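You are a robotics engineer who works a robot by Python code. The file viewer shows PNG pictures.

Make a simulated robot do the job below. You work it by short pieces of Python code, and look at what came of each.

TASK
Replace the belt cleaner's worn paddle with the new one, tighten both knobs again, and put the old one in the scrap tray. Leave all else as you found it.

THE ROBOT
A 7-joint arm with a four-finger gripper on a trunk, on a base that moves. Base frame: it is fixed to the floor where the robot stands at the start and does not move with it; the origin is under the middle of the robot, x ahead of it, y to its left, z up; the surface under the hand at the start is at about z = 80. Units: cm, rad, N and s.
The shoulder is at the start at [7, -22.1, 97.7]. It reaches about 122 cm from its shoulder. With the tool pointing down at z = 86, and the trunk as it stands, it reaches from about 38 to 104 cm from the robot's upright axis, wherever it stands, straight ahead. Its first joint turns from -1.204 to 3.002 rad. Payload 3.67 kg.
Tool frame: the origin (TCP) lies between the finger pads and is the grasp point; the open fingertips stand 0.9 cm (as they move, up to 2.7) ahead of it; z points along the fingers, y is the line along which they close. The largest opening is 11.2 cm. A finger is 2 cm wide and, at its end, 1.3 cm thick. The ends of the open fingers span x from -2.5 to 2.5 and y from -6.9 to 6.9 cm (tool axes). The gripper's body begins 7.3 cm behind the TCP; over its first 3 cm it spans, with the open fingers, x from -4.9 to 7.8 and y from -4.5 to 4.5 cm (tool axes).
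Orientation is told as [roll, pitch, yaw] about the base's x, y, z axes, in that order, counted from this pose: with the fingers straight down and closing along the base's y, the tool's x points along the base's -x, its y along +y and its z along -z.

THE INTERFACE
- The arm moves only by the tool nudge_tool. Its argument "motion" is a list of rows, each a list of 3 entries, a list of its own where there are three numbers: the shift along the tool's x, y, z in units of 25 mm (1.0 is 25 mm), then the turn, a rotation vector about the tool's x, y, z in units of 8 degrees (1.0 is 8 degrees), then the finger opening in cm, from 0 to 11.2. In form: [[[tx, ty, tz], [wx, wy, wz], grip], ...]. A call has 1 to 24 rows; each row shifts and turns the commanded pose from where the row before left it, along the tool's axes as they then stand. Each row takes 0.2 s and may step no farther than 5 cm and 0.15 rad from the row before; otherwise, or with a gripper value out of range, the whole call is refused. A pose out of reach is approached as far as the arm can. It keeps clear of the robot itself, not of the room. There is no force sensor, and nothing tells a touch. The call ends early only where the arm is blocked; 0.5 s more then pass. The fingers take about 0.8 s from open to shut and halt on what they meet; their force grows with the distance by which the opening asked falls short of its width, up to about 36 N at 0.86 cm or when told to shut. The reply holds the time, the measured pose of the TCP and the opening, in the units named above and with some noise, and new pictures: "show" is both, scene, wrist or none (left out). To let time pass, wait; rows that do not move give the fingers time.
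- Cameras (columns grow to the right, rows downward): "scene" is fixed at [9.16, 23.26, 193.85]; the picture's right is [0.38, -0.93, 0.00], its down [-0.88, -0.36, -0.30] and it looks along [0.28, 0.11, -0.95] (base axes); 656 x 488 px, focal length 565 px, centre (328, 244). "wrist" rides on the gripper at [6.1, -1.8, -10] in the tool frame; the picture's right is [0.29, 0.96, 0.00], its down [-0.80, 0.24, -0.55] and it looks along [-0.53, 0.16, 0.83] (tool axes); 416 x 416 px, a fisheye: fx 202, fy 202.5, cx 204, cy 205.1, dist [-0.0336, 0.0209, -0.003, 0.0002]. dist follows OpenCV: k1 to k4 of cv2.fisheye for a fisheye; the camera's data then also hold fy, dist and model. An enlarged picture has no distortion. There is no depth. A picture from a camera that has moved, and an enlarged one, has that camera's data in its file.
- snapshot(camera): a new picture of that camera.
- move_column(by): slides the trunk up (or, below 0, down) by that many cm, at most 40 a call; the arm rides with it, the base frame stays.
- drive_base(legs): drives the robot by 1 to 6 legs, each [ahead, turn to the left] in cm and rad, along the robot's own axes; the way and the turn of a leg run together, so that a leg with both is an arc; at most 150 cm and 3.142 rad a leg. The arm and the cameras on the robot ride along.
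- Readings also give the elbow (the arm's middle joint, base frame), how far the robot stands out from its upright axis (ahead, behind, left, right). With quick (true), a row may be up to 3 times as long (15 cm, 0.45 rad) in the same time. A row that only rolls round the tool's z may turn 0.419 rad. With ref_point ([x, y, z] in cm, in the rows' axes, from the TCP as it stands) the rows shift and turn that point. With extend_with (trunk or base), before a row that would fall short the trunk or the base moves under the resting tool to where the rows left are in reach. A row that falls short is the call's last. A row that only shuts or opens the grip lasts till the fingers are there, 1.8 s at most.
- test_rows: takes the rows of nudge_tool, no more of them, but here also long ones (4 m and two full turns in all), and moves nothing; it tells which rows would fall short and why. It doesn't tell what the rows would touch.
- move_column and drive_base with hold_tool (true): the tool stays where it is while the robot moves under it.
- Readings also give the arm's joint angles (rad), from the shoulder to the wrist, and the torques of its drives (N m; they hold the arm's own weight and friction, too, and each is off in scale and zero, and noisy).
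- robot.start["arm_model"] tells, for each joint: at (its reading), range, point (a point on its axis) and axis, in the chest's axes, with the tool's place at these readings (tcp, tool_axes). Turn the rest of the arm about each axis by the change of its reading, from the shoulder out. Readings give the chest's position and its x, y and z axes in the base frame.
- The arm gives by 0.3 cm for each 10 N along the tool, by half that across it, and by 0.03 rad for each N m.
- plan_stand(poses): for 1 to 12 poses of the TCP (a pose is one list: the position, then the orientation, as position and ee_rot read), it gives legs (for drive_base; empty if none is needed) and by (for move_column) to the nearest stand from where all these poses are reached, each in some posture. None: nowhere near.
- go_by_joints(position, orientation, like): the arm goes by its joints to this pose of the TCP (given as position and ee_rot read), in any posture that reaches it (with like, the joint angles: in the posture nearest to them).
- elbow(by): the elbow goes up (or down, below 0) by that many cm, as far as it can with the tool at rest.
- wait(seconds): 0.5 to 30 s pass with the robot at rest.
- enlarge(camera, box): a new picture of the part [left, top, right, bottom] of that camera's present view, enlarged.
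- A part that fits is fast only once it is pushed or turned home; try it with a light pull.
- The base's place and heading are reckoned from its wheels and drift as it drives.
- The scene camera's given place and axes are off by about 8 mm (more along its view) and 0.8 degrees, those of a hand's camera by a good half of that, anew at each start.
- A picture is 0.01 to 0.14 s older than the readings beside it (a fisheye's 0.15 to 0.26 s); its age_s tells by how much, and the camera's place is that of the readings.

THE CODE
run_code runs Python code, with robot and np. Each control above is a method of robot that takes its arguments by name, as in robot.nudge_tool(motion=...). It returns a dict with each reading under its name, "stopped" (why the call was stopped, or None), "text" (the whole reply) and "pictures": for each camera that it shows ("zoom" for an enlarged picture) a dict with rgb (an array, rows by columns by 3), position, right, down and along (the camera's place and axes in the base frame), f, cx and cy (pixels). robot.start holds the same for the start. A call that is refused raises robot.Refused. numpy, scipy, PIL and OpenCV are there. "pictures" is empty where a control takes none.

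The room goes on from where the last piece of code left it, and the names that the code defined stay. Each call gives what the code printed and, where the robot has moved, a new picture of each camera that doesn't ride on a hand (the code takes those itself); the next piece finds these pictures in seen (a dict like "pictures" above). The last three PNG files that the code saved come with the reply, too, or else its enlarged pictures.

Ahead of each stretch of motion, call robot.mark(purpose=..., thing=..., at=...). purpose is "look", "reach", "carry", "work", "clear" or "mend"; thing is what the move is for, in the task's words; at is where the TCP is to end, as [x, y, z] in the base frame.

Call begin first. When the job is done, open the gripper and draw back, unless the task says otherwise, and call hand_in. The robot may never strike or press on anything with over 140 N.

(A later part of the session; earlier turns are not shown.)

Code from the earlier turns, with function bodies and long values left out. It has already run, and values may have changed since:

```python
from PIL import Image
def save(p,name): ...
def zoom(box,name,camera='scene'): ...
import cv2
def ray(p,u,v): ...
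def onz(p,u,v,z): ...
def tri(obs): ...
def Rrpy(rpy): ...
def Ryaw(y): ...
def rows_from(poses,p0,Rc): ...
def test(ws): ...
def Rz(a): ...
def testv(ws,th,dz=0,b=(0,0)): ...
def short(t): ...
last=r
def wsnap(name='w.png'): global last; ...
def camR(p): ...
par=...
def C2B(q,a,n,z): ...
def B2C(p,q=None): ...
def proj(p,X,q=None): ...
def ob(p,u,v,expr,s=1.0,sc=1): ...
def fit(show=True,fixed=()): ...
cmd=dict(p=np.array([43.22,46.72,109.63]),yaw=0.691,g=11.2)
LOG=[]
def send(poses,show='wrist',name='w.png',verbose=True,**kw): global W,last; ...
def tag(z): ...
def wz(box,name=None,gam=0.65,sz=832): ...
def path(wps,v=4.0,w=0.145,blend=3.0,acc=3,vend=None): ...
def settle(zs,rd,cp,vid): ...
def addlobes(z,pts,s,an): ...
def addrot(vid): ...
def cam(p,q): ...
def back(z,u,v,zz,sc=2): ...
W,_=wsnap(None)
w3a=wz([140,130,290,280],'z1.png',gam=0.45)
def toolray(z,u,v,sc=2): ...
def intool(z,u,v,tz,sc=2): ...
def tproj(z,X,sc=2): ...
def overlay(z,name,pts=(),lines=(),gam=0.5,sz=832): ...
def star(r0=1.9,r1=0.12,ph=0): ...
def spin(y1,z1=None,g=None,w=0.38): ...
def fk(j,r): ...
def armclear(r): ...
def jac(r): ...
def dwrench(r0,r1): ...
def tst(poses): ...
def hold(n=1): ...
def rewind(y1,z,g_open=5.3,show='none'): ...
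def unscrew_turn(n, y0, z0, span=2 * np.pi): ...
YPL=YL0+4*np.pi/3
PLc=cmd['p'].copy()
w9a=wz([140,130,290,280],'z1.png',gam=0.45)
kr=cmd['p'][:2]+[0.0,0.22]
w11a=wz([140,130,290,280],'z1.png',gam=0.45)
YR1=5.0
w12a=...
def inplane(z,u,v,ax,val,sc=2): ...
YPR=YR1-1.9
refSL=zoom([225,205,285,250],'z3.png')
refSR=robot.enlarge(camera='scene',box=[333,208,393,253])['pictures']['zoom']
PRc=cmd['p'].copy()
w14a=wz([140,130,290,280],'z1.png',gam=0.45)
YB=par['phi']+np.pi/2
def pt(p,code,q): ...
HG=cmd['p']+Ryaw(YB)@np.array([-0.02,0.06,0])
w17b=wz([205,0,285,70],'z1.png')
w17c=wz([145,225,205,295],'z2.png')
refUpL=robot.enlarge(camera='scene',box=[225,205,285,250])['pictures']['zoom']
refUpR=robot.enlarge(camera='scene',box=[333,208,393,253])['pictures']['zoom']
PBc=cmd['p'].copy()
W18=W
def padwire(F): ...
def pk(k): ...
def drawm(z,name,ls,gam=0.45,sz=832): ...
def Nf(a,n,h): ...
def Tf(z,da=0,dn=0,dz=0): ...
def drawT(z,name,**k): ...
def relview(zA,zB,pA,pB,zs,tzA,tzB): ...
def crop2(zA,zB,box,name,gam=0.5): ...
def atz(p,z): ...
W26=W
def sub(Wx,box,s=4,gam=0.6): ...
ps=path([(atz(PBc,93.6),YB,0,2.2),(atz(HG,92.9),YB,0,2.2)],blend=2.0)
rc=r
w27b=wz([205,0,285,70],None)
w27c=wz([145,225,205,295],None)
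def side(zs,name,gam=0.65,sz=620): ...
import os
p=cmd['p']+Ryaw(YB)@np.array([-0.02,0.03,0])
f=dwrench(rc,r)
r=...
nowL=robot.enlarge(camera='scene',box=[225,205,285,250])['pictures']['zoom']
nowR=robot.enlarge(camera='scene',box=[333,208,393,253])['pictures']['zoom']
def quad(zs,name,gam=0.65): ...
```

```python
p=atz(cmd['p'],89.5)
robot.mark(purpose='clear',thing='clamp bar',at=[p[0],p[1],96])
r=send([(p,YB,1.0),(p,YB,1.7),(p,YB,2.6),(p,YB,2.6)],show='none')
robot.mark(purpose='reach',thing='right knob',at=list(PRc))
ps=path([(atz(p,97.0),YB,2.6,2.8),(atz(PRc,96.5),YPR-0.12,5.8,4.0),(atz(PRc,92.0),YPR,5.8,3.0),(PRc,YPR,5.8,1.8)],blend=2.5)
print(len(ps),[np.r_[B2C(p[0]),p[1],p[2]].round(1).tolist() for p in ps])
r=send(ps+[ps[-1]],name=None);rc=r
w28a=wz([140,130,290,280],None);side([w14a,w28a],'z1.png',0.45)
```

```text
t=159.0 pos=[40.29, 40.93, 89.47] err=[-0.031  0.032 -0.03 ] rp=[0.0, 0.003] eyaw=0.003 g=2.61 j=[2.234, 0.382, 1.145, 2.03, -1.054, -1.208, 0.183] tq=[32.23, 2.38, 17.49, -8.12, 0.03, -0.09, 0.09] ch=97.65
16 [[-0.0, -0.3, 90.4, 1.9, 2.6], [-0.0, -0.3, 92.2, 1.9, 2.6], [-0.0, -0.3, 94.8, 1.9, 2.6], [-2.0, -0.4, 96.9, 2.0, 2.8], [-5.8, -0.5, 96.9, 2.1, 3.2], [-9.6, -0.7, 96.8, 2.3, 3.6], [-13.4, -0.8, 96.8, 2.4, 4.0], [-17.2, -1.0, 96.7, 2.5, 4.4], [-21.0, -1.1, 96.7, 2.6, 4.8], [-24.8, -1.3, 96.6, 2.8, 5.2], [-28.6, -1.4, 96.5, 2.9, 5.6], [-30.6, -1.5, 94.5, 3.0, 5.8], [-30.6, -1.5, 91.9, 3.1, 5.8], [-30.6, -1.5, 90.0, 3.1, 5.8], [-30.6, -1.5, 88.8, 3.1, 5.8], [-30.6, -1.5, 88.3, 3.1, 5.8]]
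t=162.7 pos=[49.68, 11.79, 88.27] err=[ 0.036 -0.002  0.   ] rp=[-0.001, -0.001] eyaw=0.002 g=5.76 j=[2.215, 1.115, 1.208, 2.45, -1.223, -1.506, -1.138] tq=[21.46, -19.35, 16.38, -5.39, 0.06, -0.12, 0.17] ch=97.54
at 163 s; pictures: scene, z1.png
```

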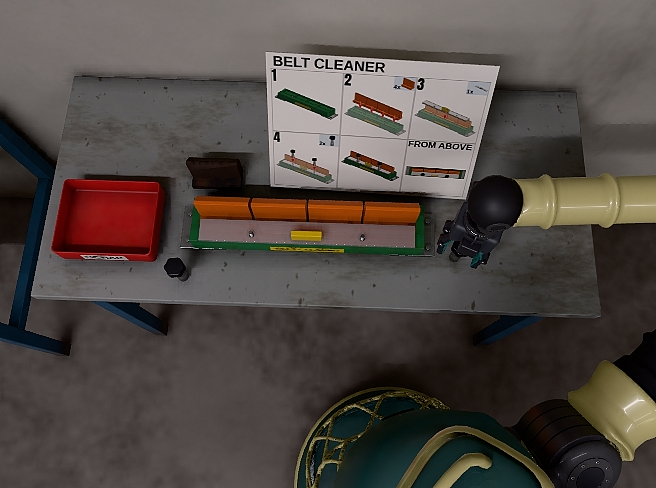

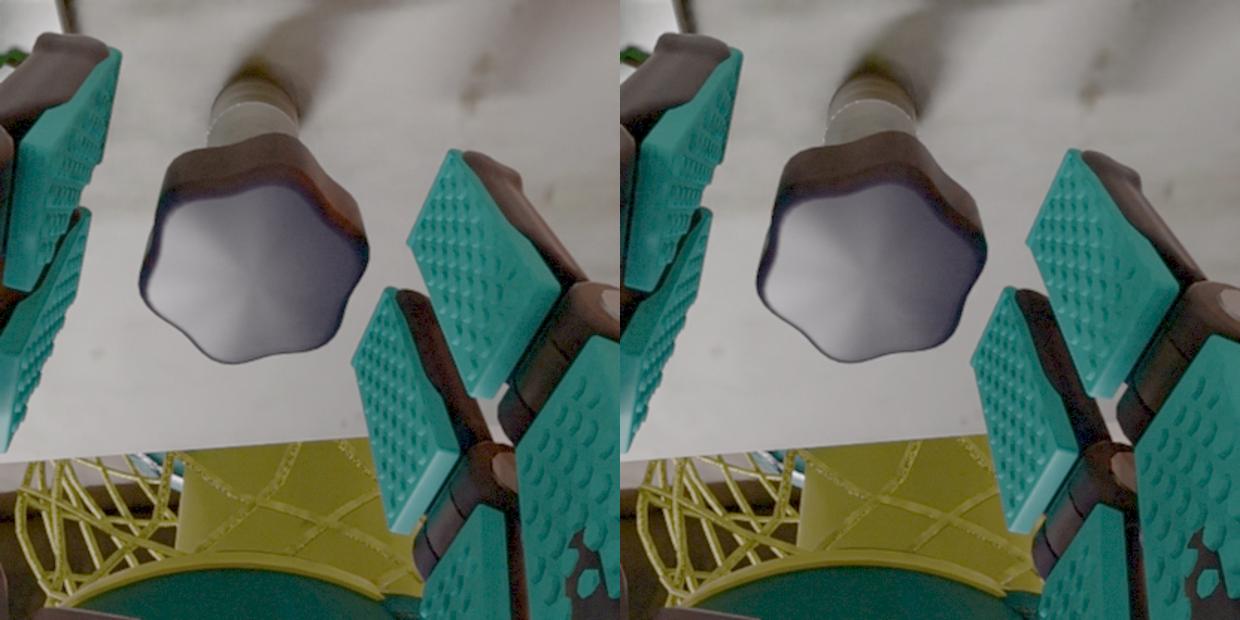

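```python
r=send([(PRc,YPR,4.9),(PRc,YPR,4.1),(PRc,YPR,0.0)],show='none')
robot.mark(purpose='carry',thing='right knob',at=[kr[0],kr[1],95.2])
ps=path([(atz(PRc,99.0),YPR+0.55,0,2.8),([kr[0],kr[1],99.0],YR1-0.1,0,3.5),([kr[0],kr[1],96.6],YR1,0,1.6)],blend=2.0)
t=tst(ps);print(len(ps),t,[np.r_[B2C(p[0]),p[1]].round(1).tolist() for p in ps])
if t.startswith('every'):
    r=send(ps+[ps[-1]],name=None);rc=r
    w29a=wz([140,130,290,280],None);side([w12a,w29a],'z1.png',0.45)
    sR1=zoom([333,208,393,253],'z2.png')
```

```text
t=163.8 pos=[49.66, 11.74, 88.23] err=[ 0.016 -0.052 -0.04 ] rp=[-0.003, -0.003] eyaw=0.002 g=3.82 j=[2.215, 1.117, 1.208, 2.452, -1.223, -1.504, -1.138] tq=[21.32, -19.64, 15.85, -5.29, 0.0, -0.22, 0.17] ch=97.54
16 every row is in reach [[-30.6, -1.5, 89.2, 3.1], [-30.6, -1.5, 91.0, 3.2], [-30.6, -1.5, 93.7, 3.4], [-30.6, -1.5, 96.5, 3.5], [-30.0, -1.5, 98.6, 3.7], [-28.2, -1.3, 99.0, 3.8], [-26.0, -1.2, 99.0, 3.9], [-23.8, -1.0, 99.0, 4.1], [-21.5, -0.8, 99.0, 4.2], [-19.3, -0.6, 99.0, 4.4], [-17.1, -0.5, 99.0, 4.5], [-14.9, -0.3, 99.0, 4.7], [-12.7, -0.1, 99.0, 4.8], [-11.1, 0.0, 98.2, 4.9], [-11.1, 0.0, 97.1, 5.0], [-11.1, 0.0, 96.6, 5.0]]
t=167.6 pos=[44.42, 30.62, 96.47] err=[-0.013  0.041 -0.13 ] rp=[0.002, -0.001] eyaw=0.003 g=3.82 j=[2.035, 0.677, 1.525, 2.149, -1.133, -1.585, -2.85] tq=[31.49, -5.73, 18.9, -7.03, 0.06, -0.16, 0.15] ch=97.51
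at 168 s; pictures: scene, z1.png, z2.png
```

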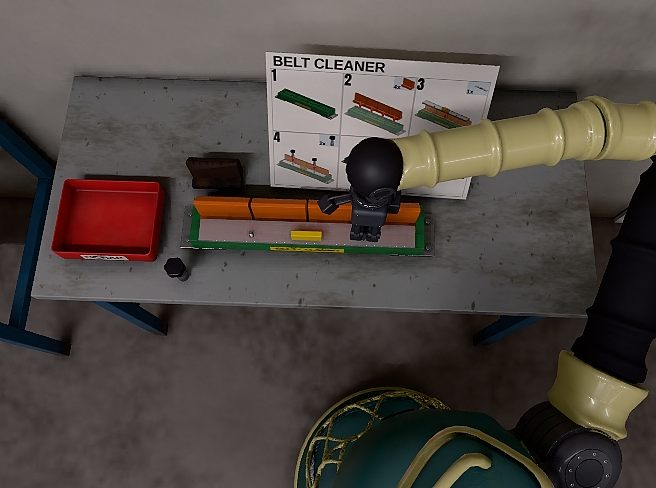

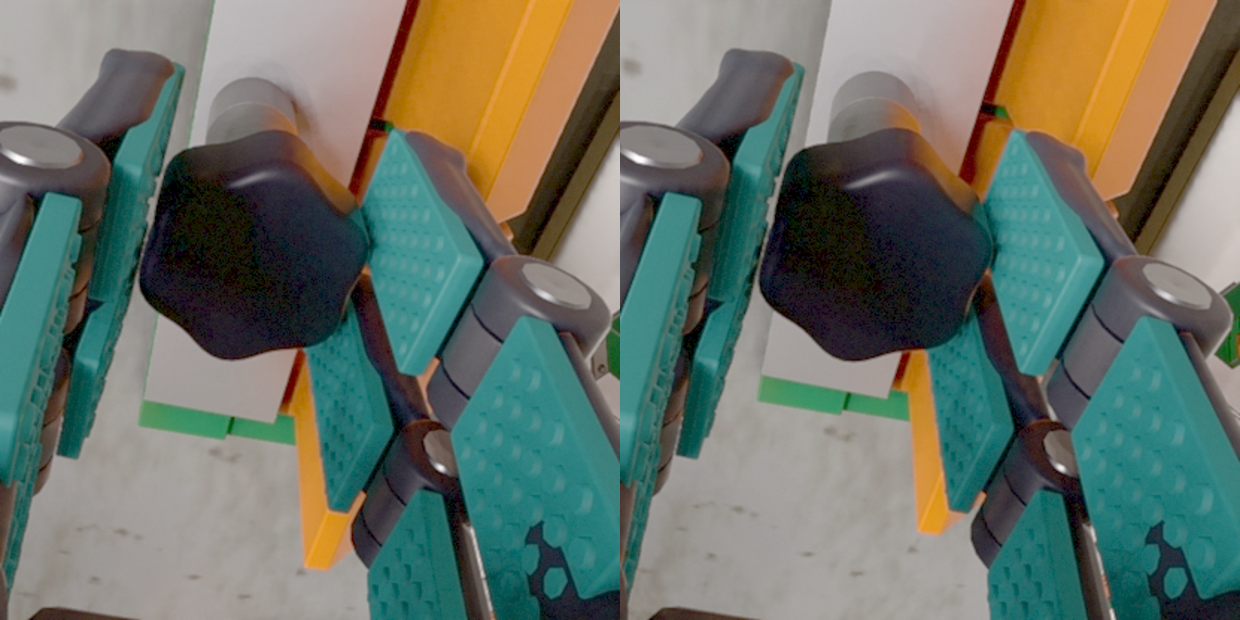

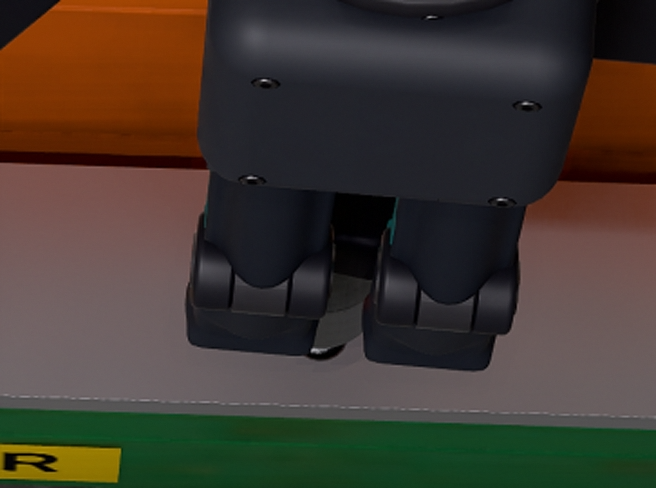

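```python
def circ(z,x,y,tz,r=1.1): return [tproj(z,(x+r*np.cos(t),y+r*np.sin(t),tz)) for t in np.linspace(0,2*np.pi,50)]
def footview(z,x,y,tz,gam=0.45):
    im=(np.clip((z['rgb']/255.)**gam,0,1)*255).astype('uint8')
    im=np.array(Image.fromarray(im).resize((832*3,832*3),Image.BICUBIC).crop((250*3,60*3,440*3,220*3)));im=np.ascontiguousarray(im)
    for p in circ(z,x,y,tz): cv2.circle(im,(int((p[0]-250)*3),int((p[1]-60)*3)),1,(255,0,255),-1)
    return im
Image.fromarray(np.hstack([footview(w11a,0,0,8.4),footview(w12a,0,0,8.4),footview(w29a,0,0,8.4)])).save('t.png')
def studpos(z,feats,tcpz,a_stud):
    # features: (u,v,a,n,zz) -> stud xy in tool frame, using known yaw
    out=[]
    for u,v,a,n,zz in feats:
        X=intool(z,u,v,tcpz-zz);d=z['tR'].T@(C2B(par,a_stud,0,zz)-C2B(par,a,n,zz));out.append((X+d)[:2])
    return np.array(out)
s=832/620;q=par
F=lambda pts:[(u*s,v*s,*m) for (u,v),m in zip(pts,[(-q['gh'],q['ngf'],q['zg']),(-1.5*q['pp']-q['pl']/2,q['npf'],q['zp']),(-.5*q['pp']-q['pl']/2,q['npf'],q['zp'])])]
print(studpos(w12a,F([(139,425),(305,567),(479,228)]),95.68,-q['ka']))
print(studpos(w29a,F([(139,400),(299,531),(468,203)]),96.52,-q['ka']))
overlay(w29a,'z1.png',pts=[tproj(w29a,w29a['tR'].T@(C2B(par,*m)-np.array([44.43,30.59,96.52]))) for m in [(-q['gh'],q['ngf'],q['zg']),(-1.5*q['pp']-q['pl']/2,q['npf'],q['zp']),(-.5*q['pp']-q['pl']/2,q['npf'],q['zp']),(-q['bh'],q['nbb'],q['zb']),(-q['bh'],q['nbf'],q['zb'])]],gam=0.45)
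print(C2B(par,-q['ka'],0,0))
```

```text
[[-0.315  0.209]
 [-0.414  0.264]
 [ 0.126  0.824]]
[[ 0.131 -0.042]
 [ 0.068 -0.084]
 [ 0.262  0.724]]
[44.378 30.688  0.   ]
at 168 s; pictures: t.png, z1.png
```

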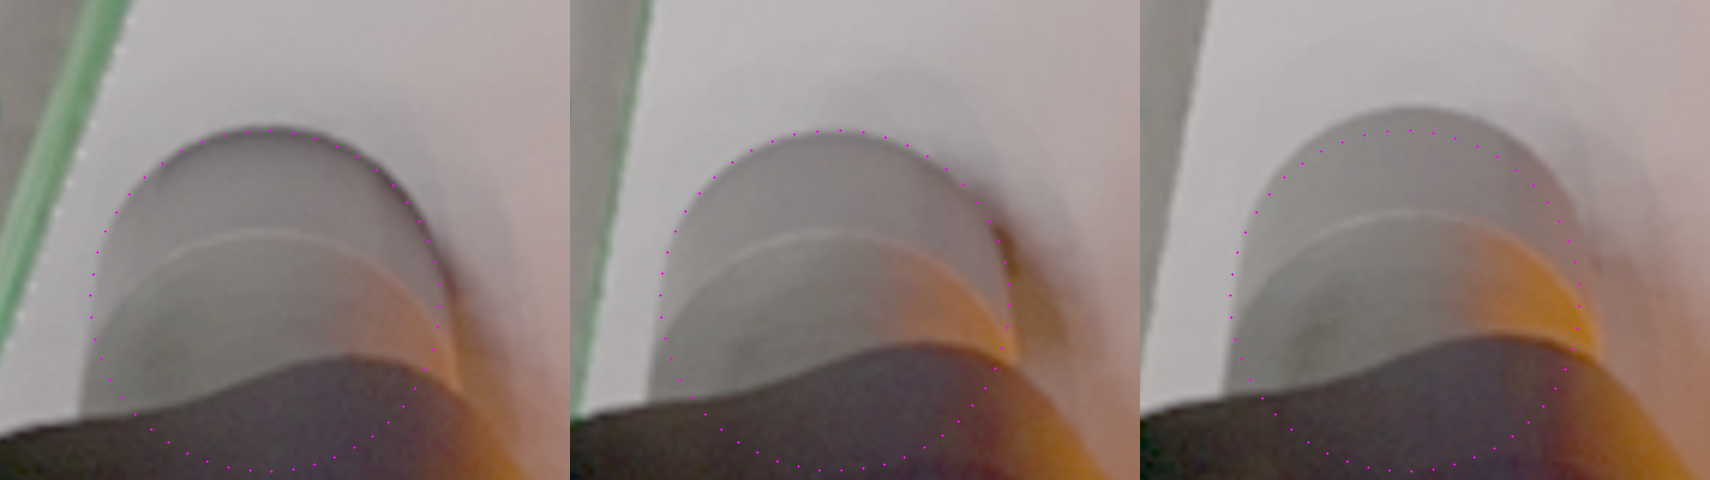

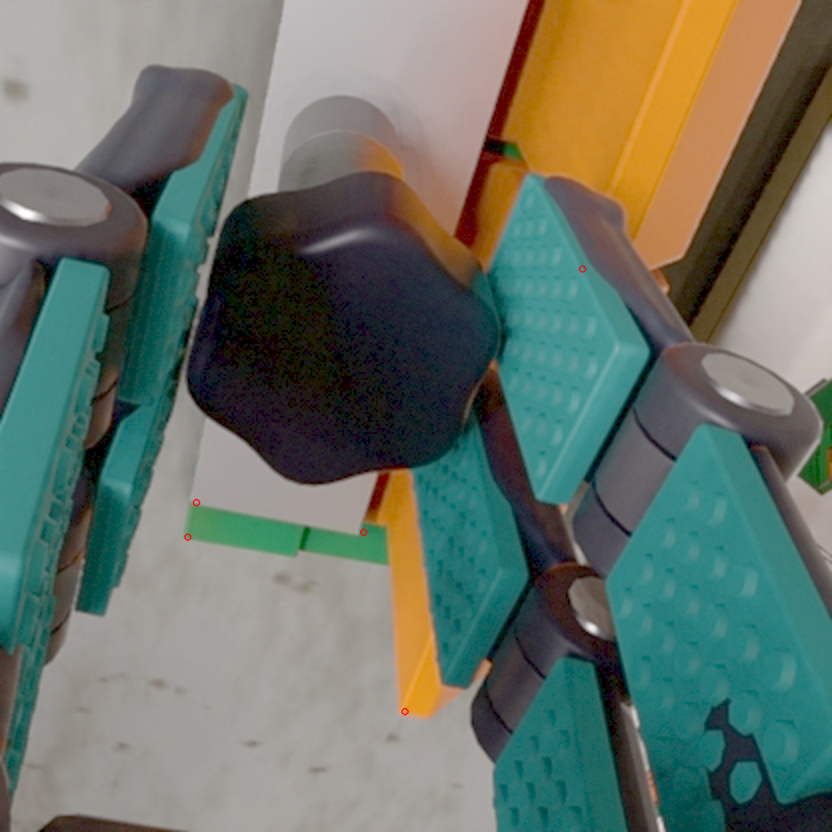

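```python
p=cmd['p']+Ryaw(YR1)@np.array([-0.04,-0.05,0])
r=send([(atz(p,96.25),YR1,0),(atz(p,95.9),YR1,0),(atz(p,95.65),YR1,0)],show='none');f=dwrench(rc,r);print(f)
if f[2]>-6:
    r=send([(atz(p,95.35),YR1,0),(atz(p,95.05),YR1,0),(atz(p,95.05),YR1,0)],name=None);print(dwrench(rc,r),W['tp'])
    w30a=wz([140,130,290,280],'z1.png',gam=0.45)
```

```text
t=168.4 pos=[44.28, 30.57, 95.56] err=[-0.116  0.043 -0.09 ] rp=[0.0, -0.003] eyaw=0.003 g=3.82 j=[2.028, 0.679, 1.515, 2.159, -1.145, -1.573, -2.845] tq=[31.78, -5.76, 19.55, -6.8, 0.06, -0.01, 0.12] ch=97.51
[-0.635 -0.575  0.515  0.254 -0.056  0.031]
t=169.1 pos=[44.43, 30.45, 95.04] err=[ 0.034 -0.077 -0.01 ] rp=[0.0, -0.003] eyaw=0.003 g=3.82 j=[2.025, 0.681, 1.51, 2.162, -1.154, -1.566, -2.843] tq=[31.62, -5.98, 19.39, -6.83, 0.01, -0.05, 0.11] ch=97.51
[-0.654 -0.017  0.241  0.124 -0.124  0.041] [44.283 30.611 94.965]
at 169 s; pictures: scene, z1.png
```

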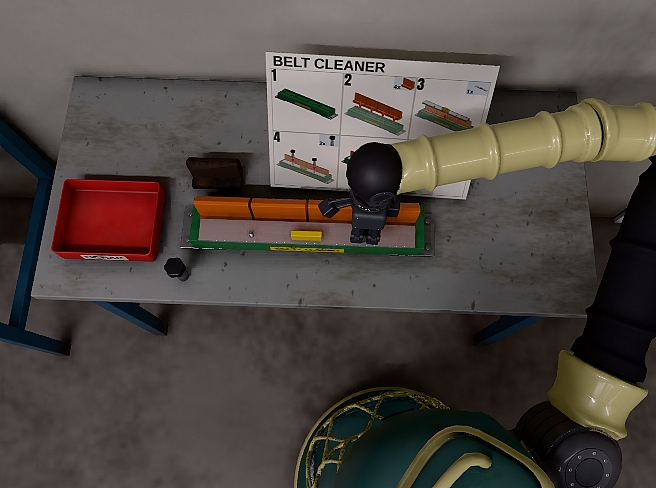

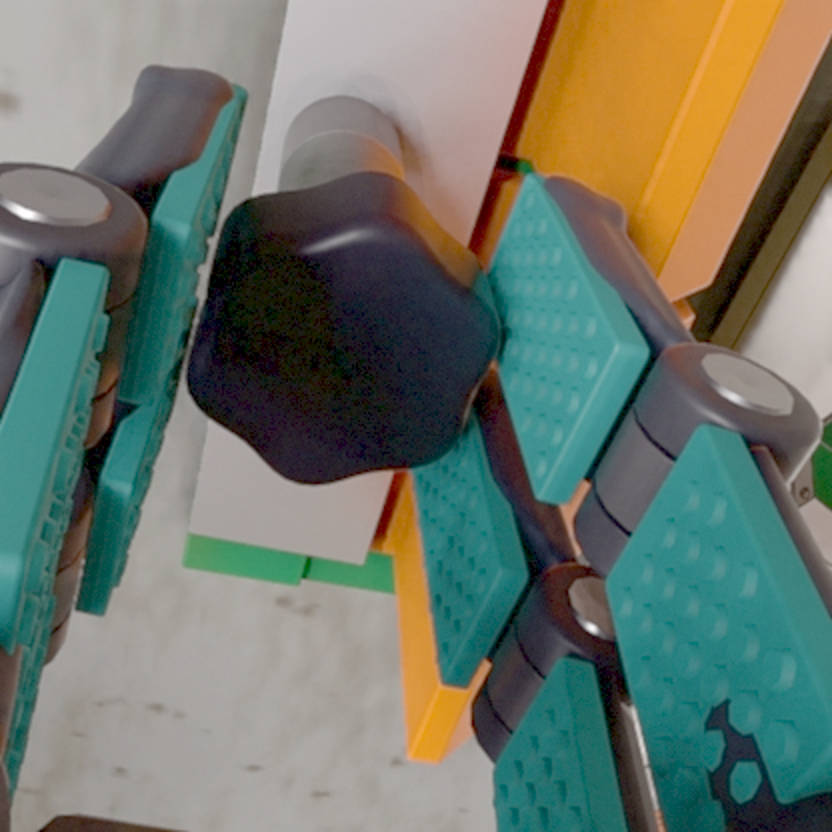

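```python
r=send([(atz(p,94.75),YR1,0),(atz(p,94.75),YR1,0)],name=None);print(dwrench(rc,r),W['tp'])
```

```text
t=169.6 pos=[44.43, 30.45, 95.03] err=[ 0.034 -0.077  0.28 ] rp=[0.0, -0.003] eyaw=0.003 g=3.82 j=[2.025, 0.681, 1.508, 2.162, -1.154, -1.566, -2.845] tq=[28.16, -7.87, 15.16, -5.46, -0.19, 0.6, 0.02] ch=97.53
[-1.695  3.002 -8.972  0.098 -0.174  0.127] [44.274 30.618 94.968]
at 170 s; pictures: scene
```

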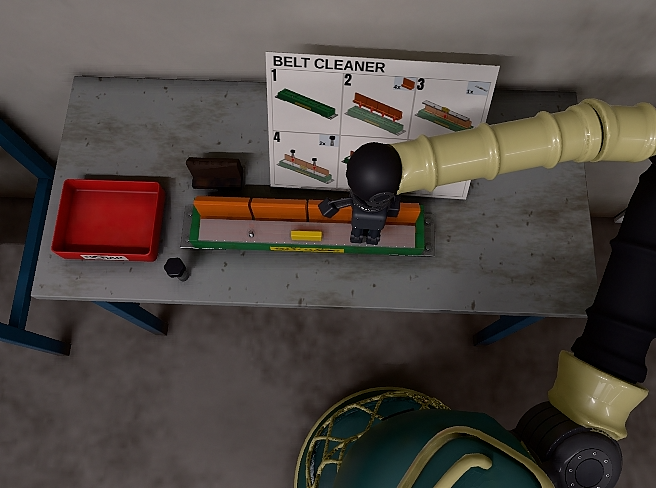

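```python
robot.mark(purpose='work',thing='right knob',at=[kr[0],kr[1],94.4])
krc=np.array([44.42,30.57]);YR0=YR1-2*np.pi
def spin_to(y1,p1,w=0.41,slow=()):
    sv=dict(cmd);ps=[]
    for dy in slow:
        cmd['yaw']+=dy;ps.append((cmd['p'].copy(),cmd['yaw'],cmd['g']))
    ps+=path([(np.array(p1,float),y1,cmd['g'])],w=w,acc=2);cmd.update(sv);return ps
ps=spin_to(YR0,atz(krc,94.72),slow=(-0.1,-0.2,-0.3));print(len(ps))
r=send(ps+[ps[-1]],name=None);print(W['tp'])
rR_a=[l[3] for l in LOG if abs(l[1]-YR0)<1e-6 and l[2]==0][-2];print(dwrench(rR_a,r))
w31a=wz([140,130,290,280],'z1.png',gam=0.45)
```

```text
18
t=173.6 pos=[44.31, 30.44, 94.96] err=[-0.11 -0.13  0.24] rp=[0.003, 0.005] eyaw=-0.001 g=3.82 j=[2.894, 0.113, 0.473, 2.169, -0.291, -0.815, 2.616] tq=[19.82, 6.38, 5.83, -12.64, 0.41, 0.2, 0.06] ch=97.72
[44.422 30.505 94.848]
[-4.517  0.454 -0.341 -0.008 -0.054 -0.027]
at 174 s; pictures: scene, z1.png
```

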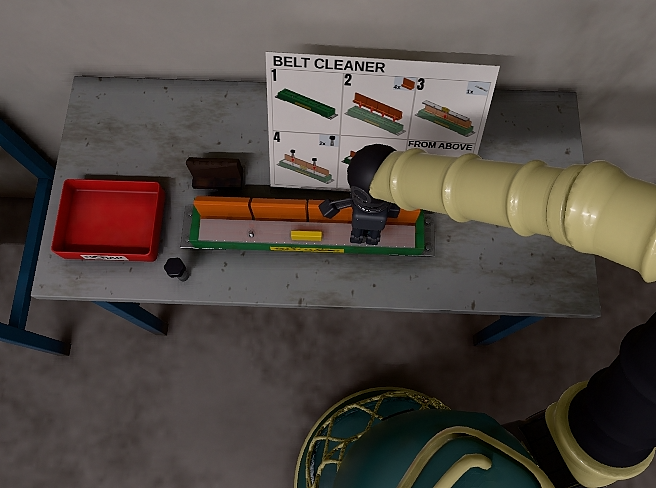

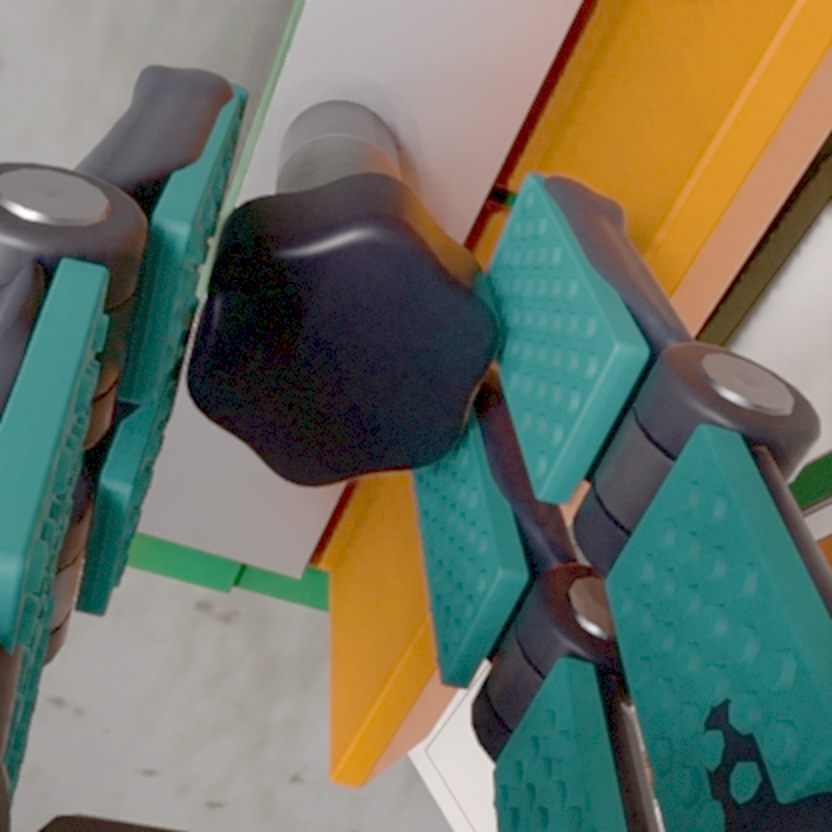

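```python
def tq7(r): return r['joint torques'][6]
z=95.1
for k in range(3):
    r=rewind(YR1,z)
    if r['stopped']: break
    z-=0.14
    yend=YR0 if k<2 else -0.5
    r=send(spin_to(yend,atz(krc,z)),show='none' if k<2 else 'wrist',name=None)
    if r['stopped'] or tq7(r)>0.45: break
w32a=wz([140,130,290,280],'z1.png',gam=0.45)
```

```text
t=178.4 pos=[44.41, 30.63, 95.02] err=[-0.01  0.06 -0.08] rp=[0.0, -0.004] eyaw=0.006 g=3.78 j=[2.007, 0.679, 1.524, 2.164, -1.162, -1.576, -2.84] tq=[31.08, -6.46, 18.52, -5.3, 0.5, -0.25, 0.05] ch=97.94
t=182.2 pos=[44.5, 30.56, 94.94] err=[ 0.08 -0.01 -0.02] rp=[0.001, 0.007] eyaw=-0.002 g=3.78 j=[2.883, 0.138, 0.492, 2.168, -0.325, -0.826, 2.651] tq=[20.96, 4.85, 5.49, -11.01, 0.35, -0.29, 0.13] ch=97.69
t=187.4 pos=[44.49, 30.6, 94.95] err=[ 0.07  0.03 -0.01] rp=[-0.003, 0.002] eyaw=0.007 g=3.78 j=[2.004, 0.681, 1.529, 2.162, -1.162, -1.578, -2.838] tq=[30.36, -3.84, 18.68, -6.68, 0.18, -0.29, -0.04] ch=97.69
t=191.3 pos=[44.39, 30.47, 94.85] err=[-0.03 -0.1   0.03] rp=[0.002, 0.009] eyaw=-0.002 g=3.78 j=[2.871, 0.155, 0.504, 2.169, -0.353, -0.826, 2.677] tq=[21.09, 3.83, 6.0, -11.54, 0.24, -0.61, 0.13] ch=97.73
t=196.4 pos=[44.41, 30.42, 94.81] err=[-0.01 -0.15 -0.01] rp=[0.0, 0.003] eyaw=0.002 g=3.78 j=[1.993, 0.684, 1.536, 2.168, -1.171, -1.578, -2.833] tq=[31.23, -6.75, 18.66, -6.85, -0.37, 0.15, 0.2] ch=97.72
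t=199.8 pos=[44.46, 30.71, 94.64] err=[ 0.04  0.14 -0.04] rp=[0.005, 0.001] eyaw=-0.004 g=3.78 j=[2.751, 0.325, 0.66, 2.168, -0.62, -0.932, 2.155] tq=[22.66, -1.58, 11.12, -9.39, 0.66, -0.22, 0.03] ch=97.73
at 200 s; pictures: scene, z1.png
```

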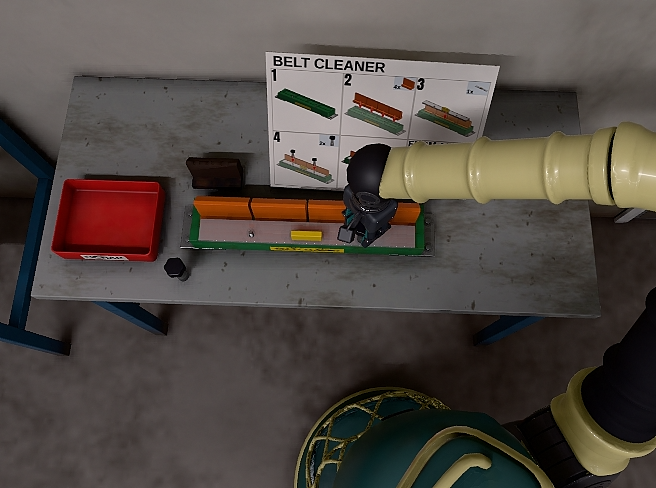

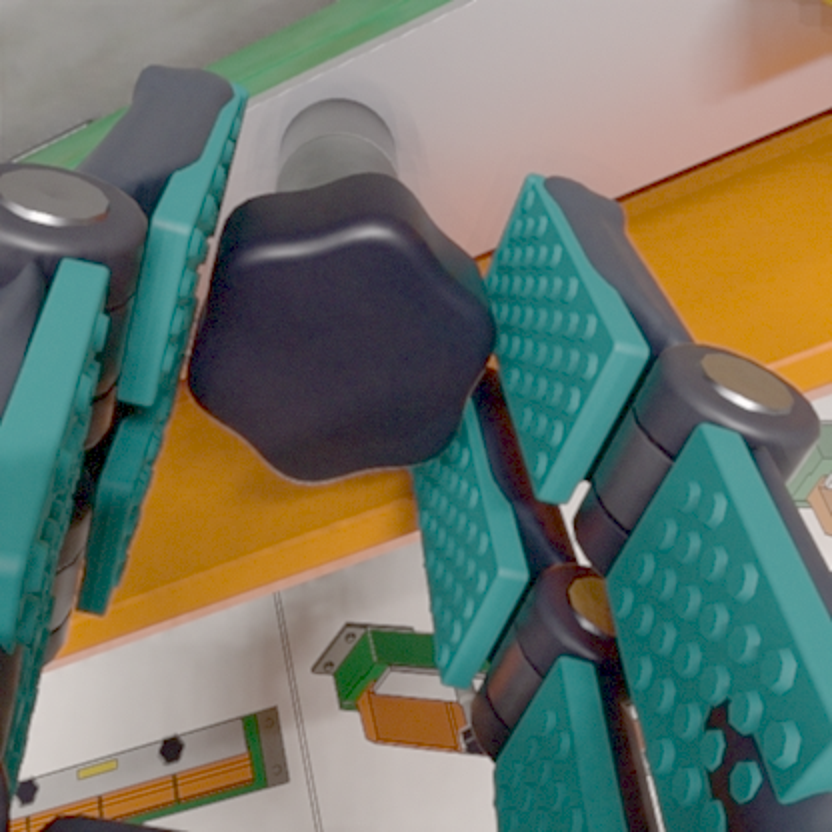

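```python
def steps(yend,step=0.3,thr=0.4,dzr=0.14/(2*np.pi)):
    while cmd['yaw']>yend+1e-6:
        d=min(step,cmd['yaw']-yend);p=cmd['p']-[0,0,dzr*d]
        n=int(np.ceil(d/0.4))
        r=send([(p,cmd['yaw']-d*(i+1)/n,0) for i in range(n)],show='none',verbose=False)
        ey=(r['ee_rot'][2]-cmd['yaw']+np.pi)%(2*np.pi)-np.pi
        print(f"t={r['time_s']} yaw={cmd['yaw']:.3f} ey={ey:.3f} tq7={tq7(r)} g={r['grip_width']} z={r['position'][2]} {r['stopped']}")
        if r['stopped'] or tq7(r)>thr or ey>0.03: return True
    return False
hit=steps(YR0,0.27)
```

```text
t=200.4 yaw=-0.770 ey=-0.005 tq7=0.0 g=3.78 z=94.64 None
t=200.9 yaw=-1.040 ey=0.002 tq7=0.05 g=3.78 z=94.63 None
t=201.6 yaw=-1.283 ey=0.004 tq7=0.31 g=3.78 z=94.69 None
at 202 s; pictures: scene
```

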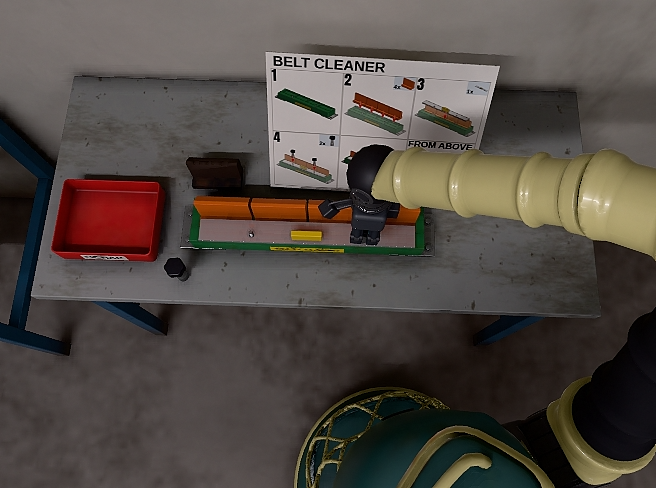

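```python
print(last['joint angles'])
hit=steps(-1.48,0.1,thr=0.6);print(last['joint angles'])
```

```text
[2.861, 0.169, 0.518, 2.169, -0.386, -0.836, 2.704]
t=202.2 yaw=-1.383 ey=0.007 tq7=0.27 g=3.78 z=94.69 None
t=202.7 yaw=-1.480 ey=0.004 tq7=0.27 g=3.78 z=94.69 None
[2.882, 0.126, 0.487, 2.171, -0.321, -0.817, 2.838]
at 203 s; pictures: scene
```

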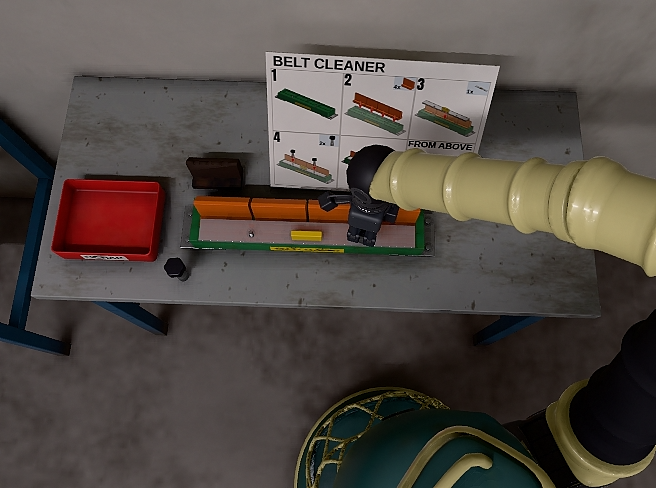

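```python
r=rewind(cmd['yaw']+2*np.pi,94.7)
hit=steps(-1.45,0.35,thr=0.55)
print(hit,last['joint angles'],last['joint torques'])
```

```text
t=207.9 pos=[44.33, 30.46, 94.71] err=[-0.09 -0.11  0.01] rp=[0.001, 0.003] eyaw=0.002 g=3.86 j=[2.002, 0.684, 1.525, 2.169, -1.169, -1.569, -2.637] tq=[29.9, -6.94, 17.47, -6.37, -0.07, 0.16, 0.11] ch=97.88
t=208.5 yaw=4.453 ey=0.014 tq7=0.35 g=3.86 z=94.83 None
t=209.1 yaw=4.103 ey=0.013 tq7=0.5 g=3.86 z=94.83 None
t=209.8 yaw=3.753 ey=0.015 tq7=0.6 g=3.86 z=94.78 None
True [2.115, 0.672, 1.398, 2.171, -1.126, -1.484, -1.634] [29.38, -2.38, 15.25, -7.56, -0.3, -0.81, 0.6]
at 210 s; pictures: scene
```

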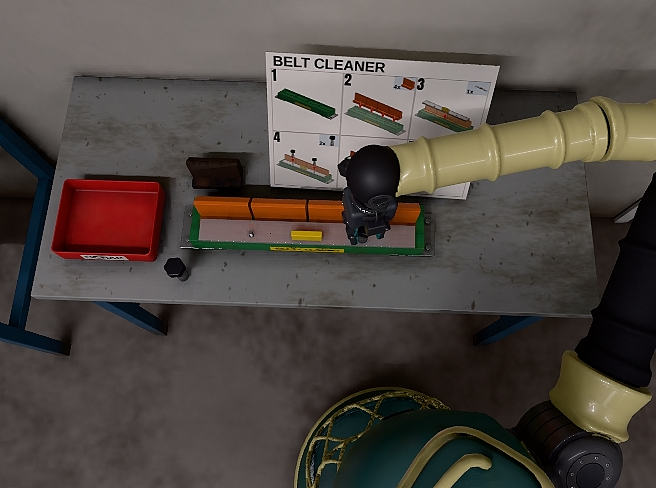

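```python
W,_=wsnap(None);tag(W);w33a=wz([140,130,290,280],None)
hit=steps(cmd['yaw']-1.0,0.2,thr=1.0,dzr=0.05)
W,_=wsnap(None);tag(W);w34a=wz([140,130,290,280],None)
side([w33a,w34a],'z1.png',0.45);print(hit,last['joint torques'])
```

```text
t=210.3 yaw=3.553 ey=0.017 tq7=0.62 g=3.86 z=94.78 None
t=210.9 yaw=3.353 ey=0.015 tq7=0.74 g=3.86 z=94.81 None
t=211.5 yaw=3.153 ey=0.021 tq7=0.82 g=3.86 z=94.81 None
t=212.2 yaw=2.953 ey=0.022 tq7=0.89 g=3.86 z=94.7 None
t=212.8 yaw=2.753 ey=0.022 tq7=0.94 g=3.86 z=94.7 None
False [27.13, -6.57, 13.7, -6.38, 0.26, -0.78, 0.94]
at 213 s; pictures: scene, z1.png
```

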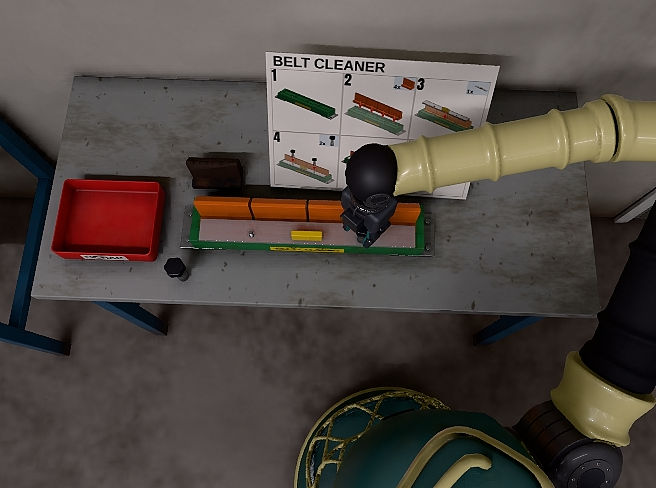

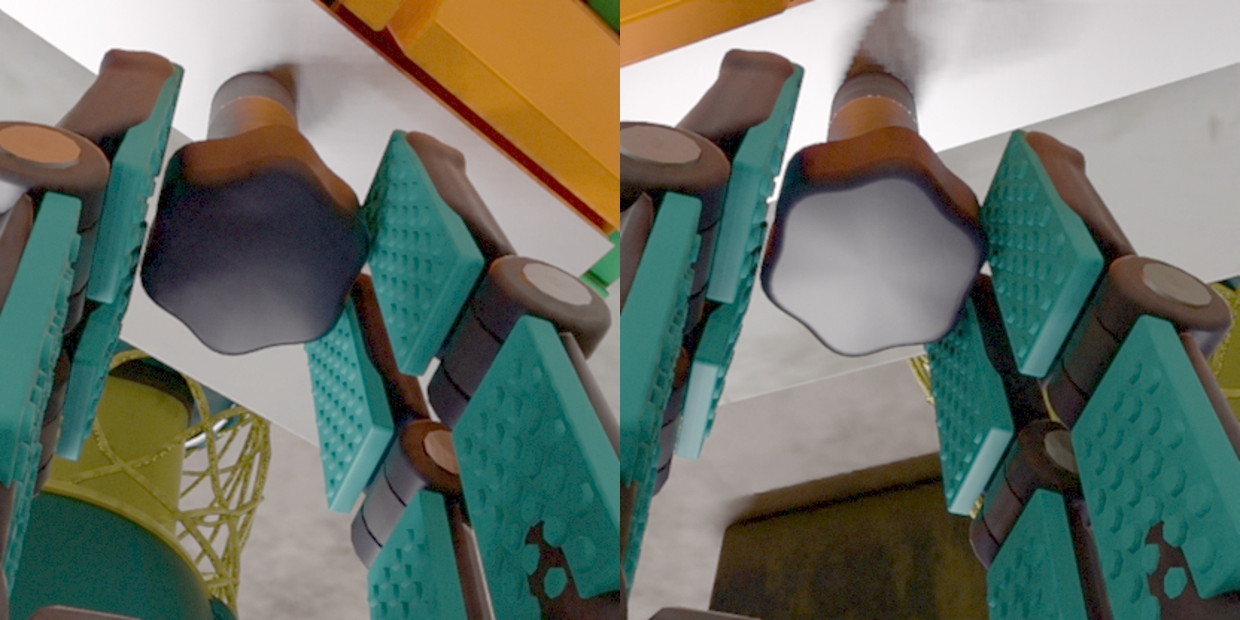

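```python
def tighten(tmax,step=0.25,ymin=-1.45):
    g0=last['grip_width'];prev=tq7(last)
    while cmd['yaw']-step>ymin:
        r=send([(cmd['p']-[0,0,0.015*step],cmd['yaw']-step,0)],show='none',verbose=False)
        ey=(r['ee_rot'][2]-cmd['yaw']+np.pi)%(2*np.pi)-np.pi
        print(f"t={r['time_s']} yaw={cmd['yaw']:.3f} ey={ey:.3f} tq7={tq7(r)} g={r['grip_width']} z={r['position'][2]} {r['stopped']}")
        if r['stopped'] or tq7(r)>tmax or r['grip_width']>g0+0.06 or ey>0.07 or tq7(r)<prev-0.3: return True
        prev=tq7(r)
    return False
hit=tighten(1.5,0.2,ymin=0.7)
W,_=wsnap(None);tag(W);w35a=wz([140,130,290,280],None)
side([w34a,w35a],'z1.png',0.45);print(hit,last['joint torques'])
```

```text
t=213.3 yaw=2.553 ey=0.026 tq7=1.06 g=3.81 z=94.7 None
t=213.8 yaw=2.353 ey=0.028 tq7=1.1 g=3.81 z=94.64 None
t=214.4 yaw=2.153 ey=0.023 tq7=0.38 g=3.86 z=94.7 None
True [26.51, -7.52, 14.19, -6.69, 0.69, -0.91, 0.38]
at 214 s; pictures: scene, z1.png
```

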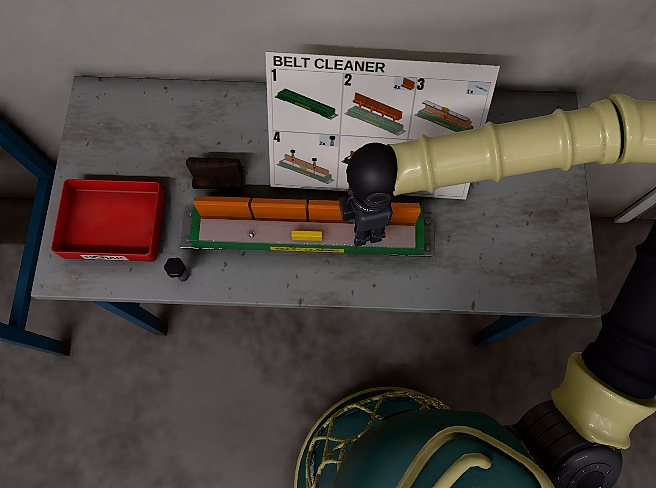

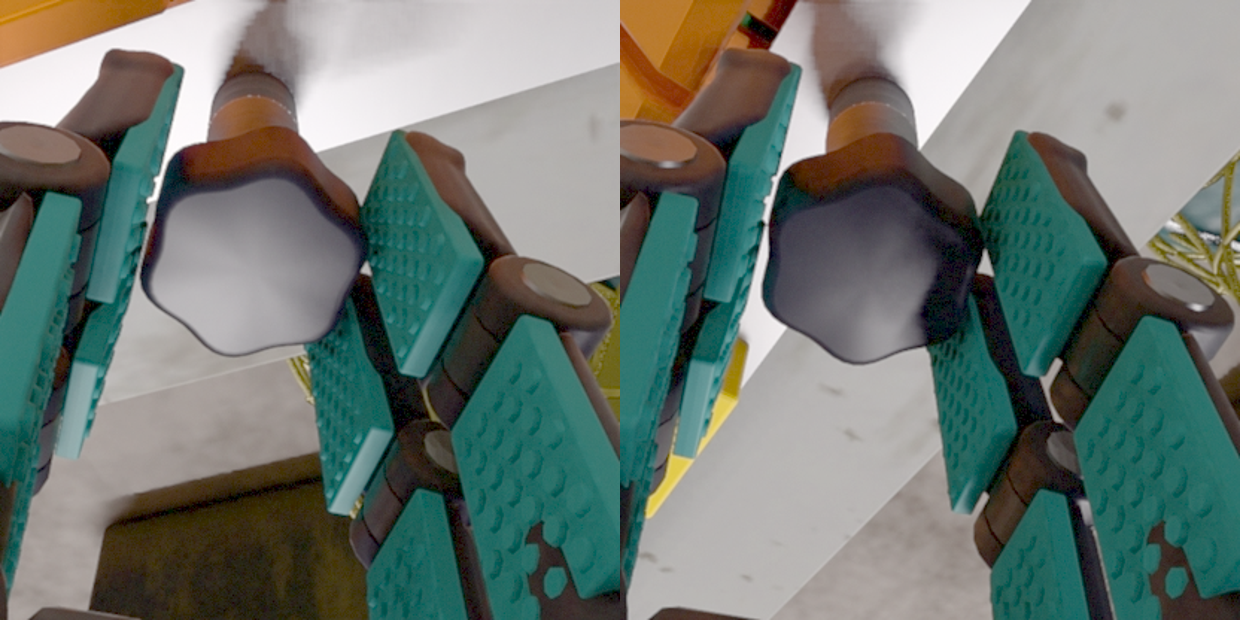

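```python
robot.mark(purpose='clear',thing='right knob',at=[krc[0],krc[1],99])
r=send([(cmd['p'],cmd['yaw'],5.6)],show='none')
robot.mark(purpose='reach',thing='left knob',at=list(PLc))
ps=path([(atz(cmd['p'],99.5),cmd['yaw'],5.8,2.5),(atz(PLc,96.5),YPL-0.08,5.8,4.4),(atz(PLc,92.0),YPL,5.8,3.0),(PLc,YPL,5.8,1.8)],blend=2.0)
print(len(ps),[np.r_[B2C(p[0]),p[1]].round(1).tolist() for p in ps])
r=send(ps+[ps[-1]],name=None);rc=r
w36a=wz([140,130,290,280],None);side([w9a,w36a],'z1.png',0.45)
```

```text
t=214.9 pos=[44.37, 30.63, 94.55] err=[-0.05   0.06  -0.068] rp=[0.002, -0.004] eyaw=0.004 g=5.55 j=[2.321, 0.625, 1.166, 2.168, -1.026, -1.319, -0.12] tq=[28.7, -8.37, 16.55, -8.6, 0.07, -0.01, 0.06] ch=97.7
16 [[-11.1, -0.0, 95.4, 2.2], [-11.1, -0.0, 97.0, 2.2], [-9.9, -0.2, 99.3, 2.2], [-5.9, -1.1, 99.1, 2.3], [-1.8, -1.9, 98.7, 2.4], [2.3, -2.7, 98.4, 2.5], [6.4, -3.6, 98.0, 2.5], [10.5, -4.4, 97.7, 2.6], [14.7, -5.3, 97.4, 2.7], [18.8, -6.1, 97.0, 2.8], [22.9, -6.9, 96.7, 2.9], [25.2, -7.4, 94.7, 3.0], [25.2, -7.4, 92.0, 3.0], [25.2, -7.4, 90.1, 3.0], [25.2, -7.4, 88.9, 3.0], [25.2, -7.4, 88.4, 3.0]]
t=218.8 pos=[24.97, 62.1, 88.19] err=[-0.034 -0.088 -0.17 ] rp=[-0.002, 0.004] eyaw=0.001 g=5.82 j=[2.039, -0.075, 1.333, 1.569, -1.091, -1.328, -0.831] tq=[35.95, 15.45, 19.96, -7.8, 0.11, -0.14, 0.1] ch=97.84
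at 219 s; pictures: scene, z1.png
```

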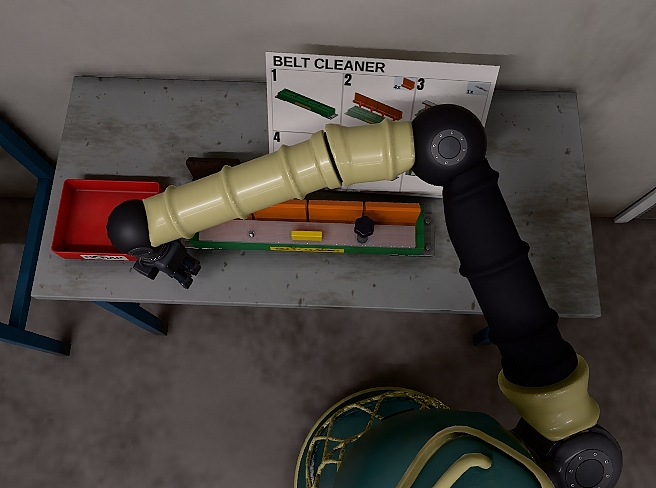

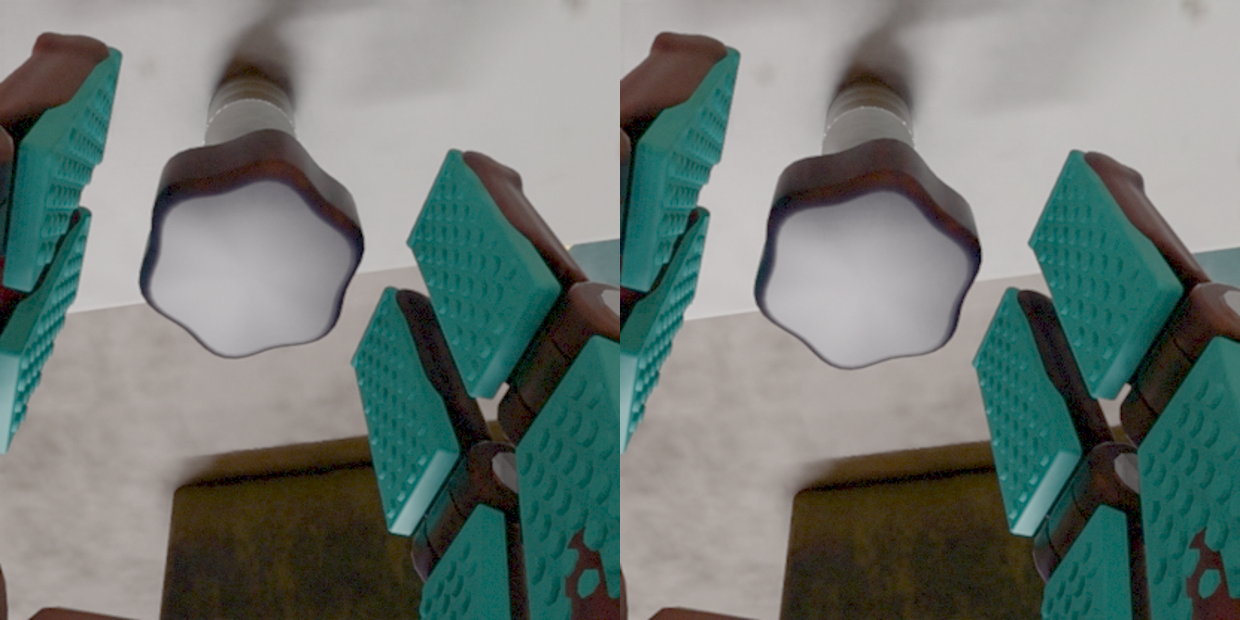

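```python
p=cmd['p']+Ryaw(YPL)@np.array([-0.13,-0.02,-0.08])
r=send([(p,YPL,5.0),(p,YPL,4.2),(p,YPL,0.0)],show='none')
klc=np.array([36.88,51.27]);YL1=5.05;YL0b=YL1-2*np.pi
robot.mark(purpose='carry',thing='left knob',at=[klc[0],klc[1],95.2])
ps=path([(atz(p,99.2),YPL+0.65,0,2.8),(atz(klc,99.2),YL1-0.1,0,3.5),(atz(klc,96.75),YL1,0,1.6)],blend=2.0)
t=tst(ps);print(len(ps),t,[np.r_[B2C(p[0]),p[1]].round(1).tolist() for p in ps])
if t.startswith('every'):
    r=send(ps+[ps[-1]]);rc=r;print(W['tp'],armclear(r)[1])
    w37a=wz([140,130,290,280],None);w37b=wz([195,10,335,170],None)
    settle([W,w37a,w37b],last['position'],cmd['p'],37);addrot(37)
    Image.fromarray(np.hstack([footview(w3a,0,0,8.4),footview(w37a,0,0,8.45)])).save('t.png')
    q=par;marks=[(q['gh'],q['ngf'],q['zg']),(q['ph'],q['nlf'],q['zl']),(q['ph'],q['nlb'],q['zl']),(1.5*q['pp']+q['pl']/2,q['npf'],q['zp']),(1.5*q['pp']+q['pl']/2,q['npb'],q['zpb']),(q['bh'],q['nbb'],q['zb']),(q['bh'],q['nbf'],q['zb'])]
    print([ (2*proj(w37b,C2B(par,*m))).round(1) for m in marks])
    overlay(w37b,'z1.png',pts=[2*proj(w37b,C2B(par,*m)) for m in marks],gam=0.6)
    print(w37a['tp'],w37a['tR'].T@(C2B(par,q['ka'],0,q['zs'])-w37a['tp']))
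```

```text
t=220.3 pos=[24.82, 62.24, 88.41] err=[-0.056  0.02  -0.03 ] rp=[-0.002, 0.002] eyaw=0.001 g=3.81 j=[2.033, -0.075, 1.344, 1.567, -1.098, -1.337, -0.826] tq=[35.39, 15.08, 19.5, -7.72, 0.05, -0.07, 0.06] ch=97.81
17 every row is in reach [[25.3, -7.5, 89.2, 3.1], [25.3, -7.5, 90.7, 3.2], [25.3, -7.5, 93.0, 3.3], [25.3, -7.5, 95.3, 3.5], [25.3, -7.5, 97.6, 3.6], [24.6, -7.2, 98.9, 3.7], [23.2, -6.4, 99.2, 3.9], [21.6, -5.6, 99.2, 4.0], [20.0, -4.7, 99.2, 4.2], [18.4, -3.9, 99.2, 4.3], [16.8, -3.1, 99.2, 4.4], [15.2, -2.2, 99.2, 4.6], [13.6, -1.4, 99.2, 4.7], [12.0, -0.6, 99.2, 4.9], [10.9, 0.0, 98.3, 5.0], [10.9, 0.0, 97.3, 5.0], [10.9, 0.0, 96.8, 5.0]]
t=224.3 pos=[36.85, 51.34, 96.63] err=[-0.03  0.07 -0.12] rp=[0.0, -0.004] eyaw=0.002 g=3.81 j=[1.888, 0.248, 1.632, 1.756, -1.239, -1.651, -2.831] tq=[38.41, 4.51, 22.04, -5.04, 0.03, -0.06, 0.13] ch=97.57
[36.797 51.431 96.699] [-35.688  10.824 113.79 ]
[array([ 74.3, 363.9]), array([ 84.9, 315. ]), array([264.2, 398.4]), array([256.9, 435.9]), array([289.3, 476.5]), array([164.1, 470.5]), array([ 60.5, 428.1])]
[36.842 51.347 96.693] [ 0.061 -0.005  8.99 ]
at 224 s; pictures: scene, w.png, t.png, z1.png
```

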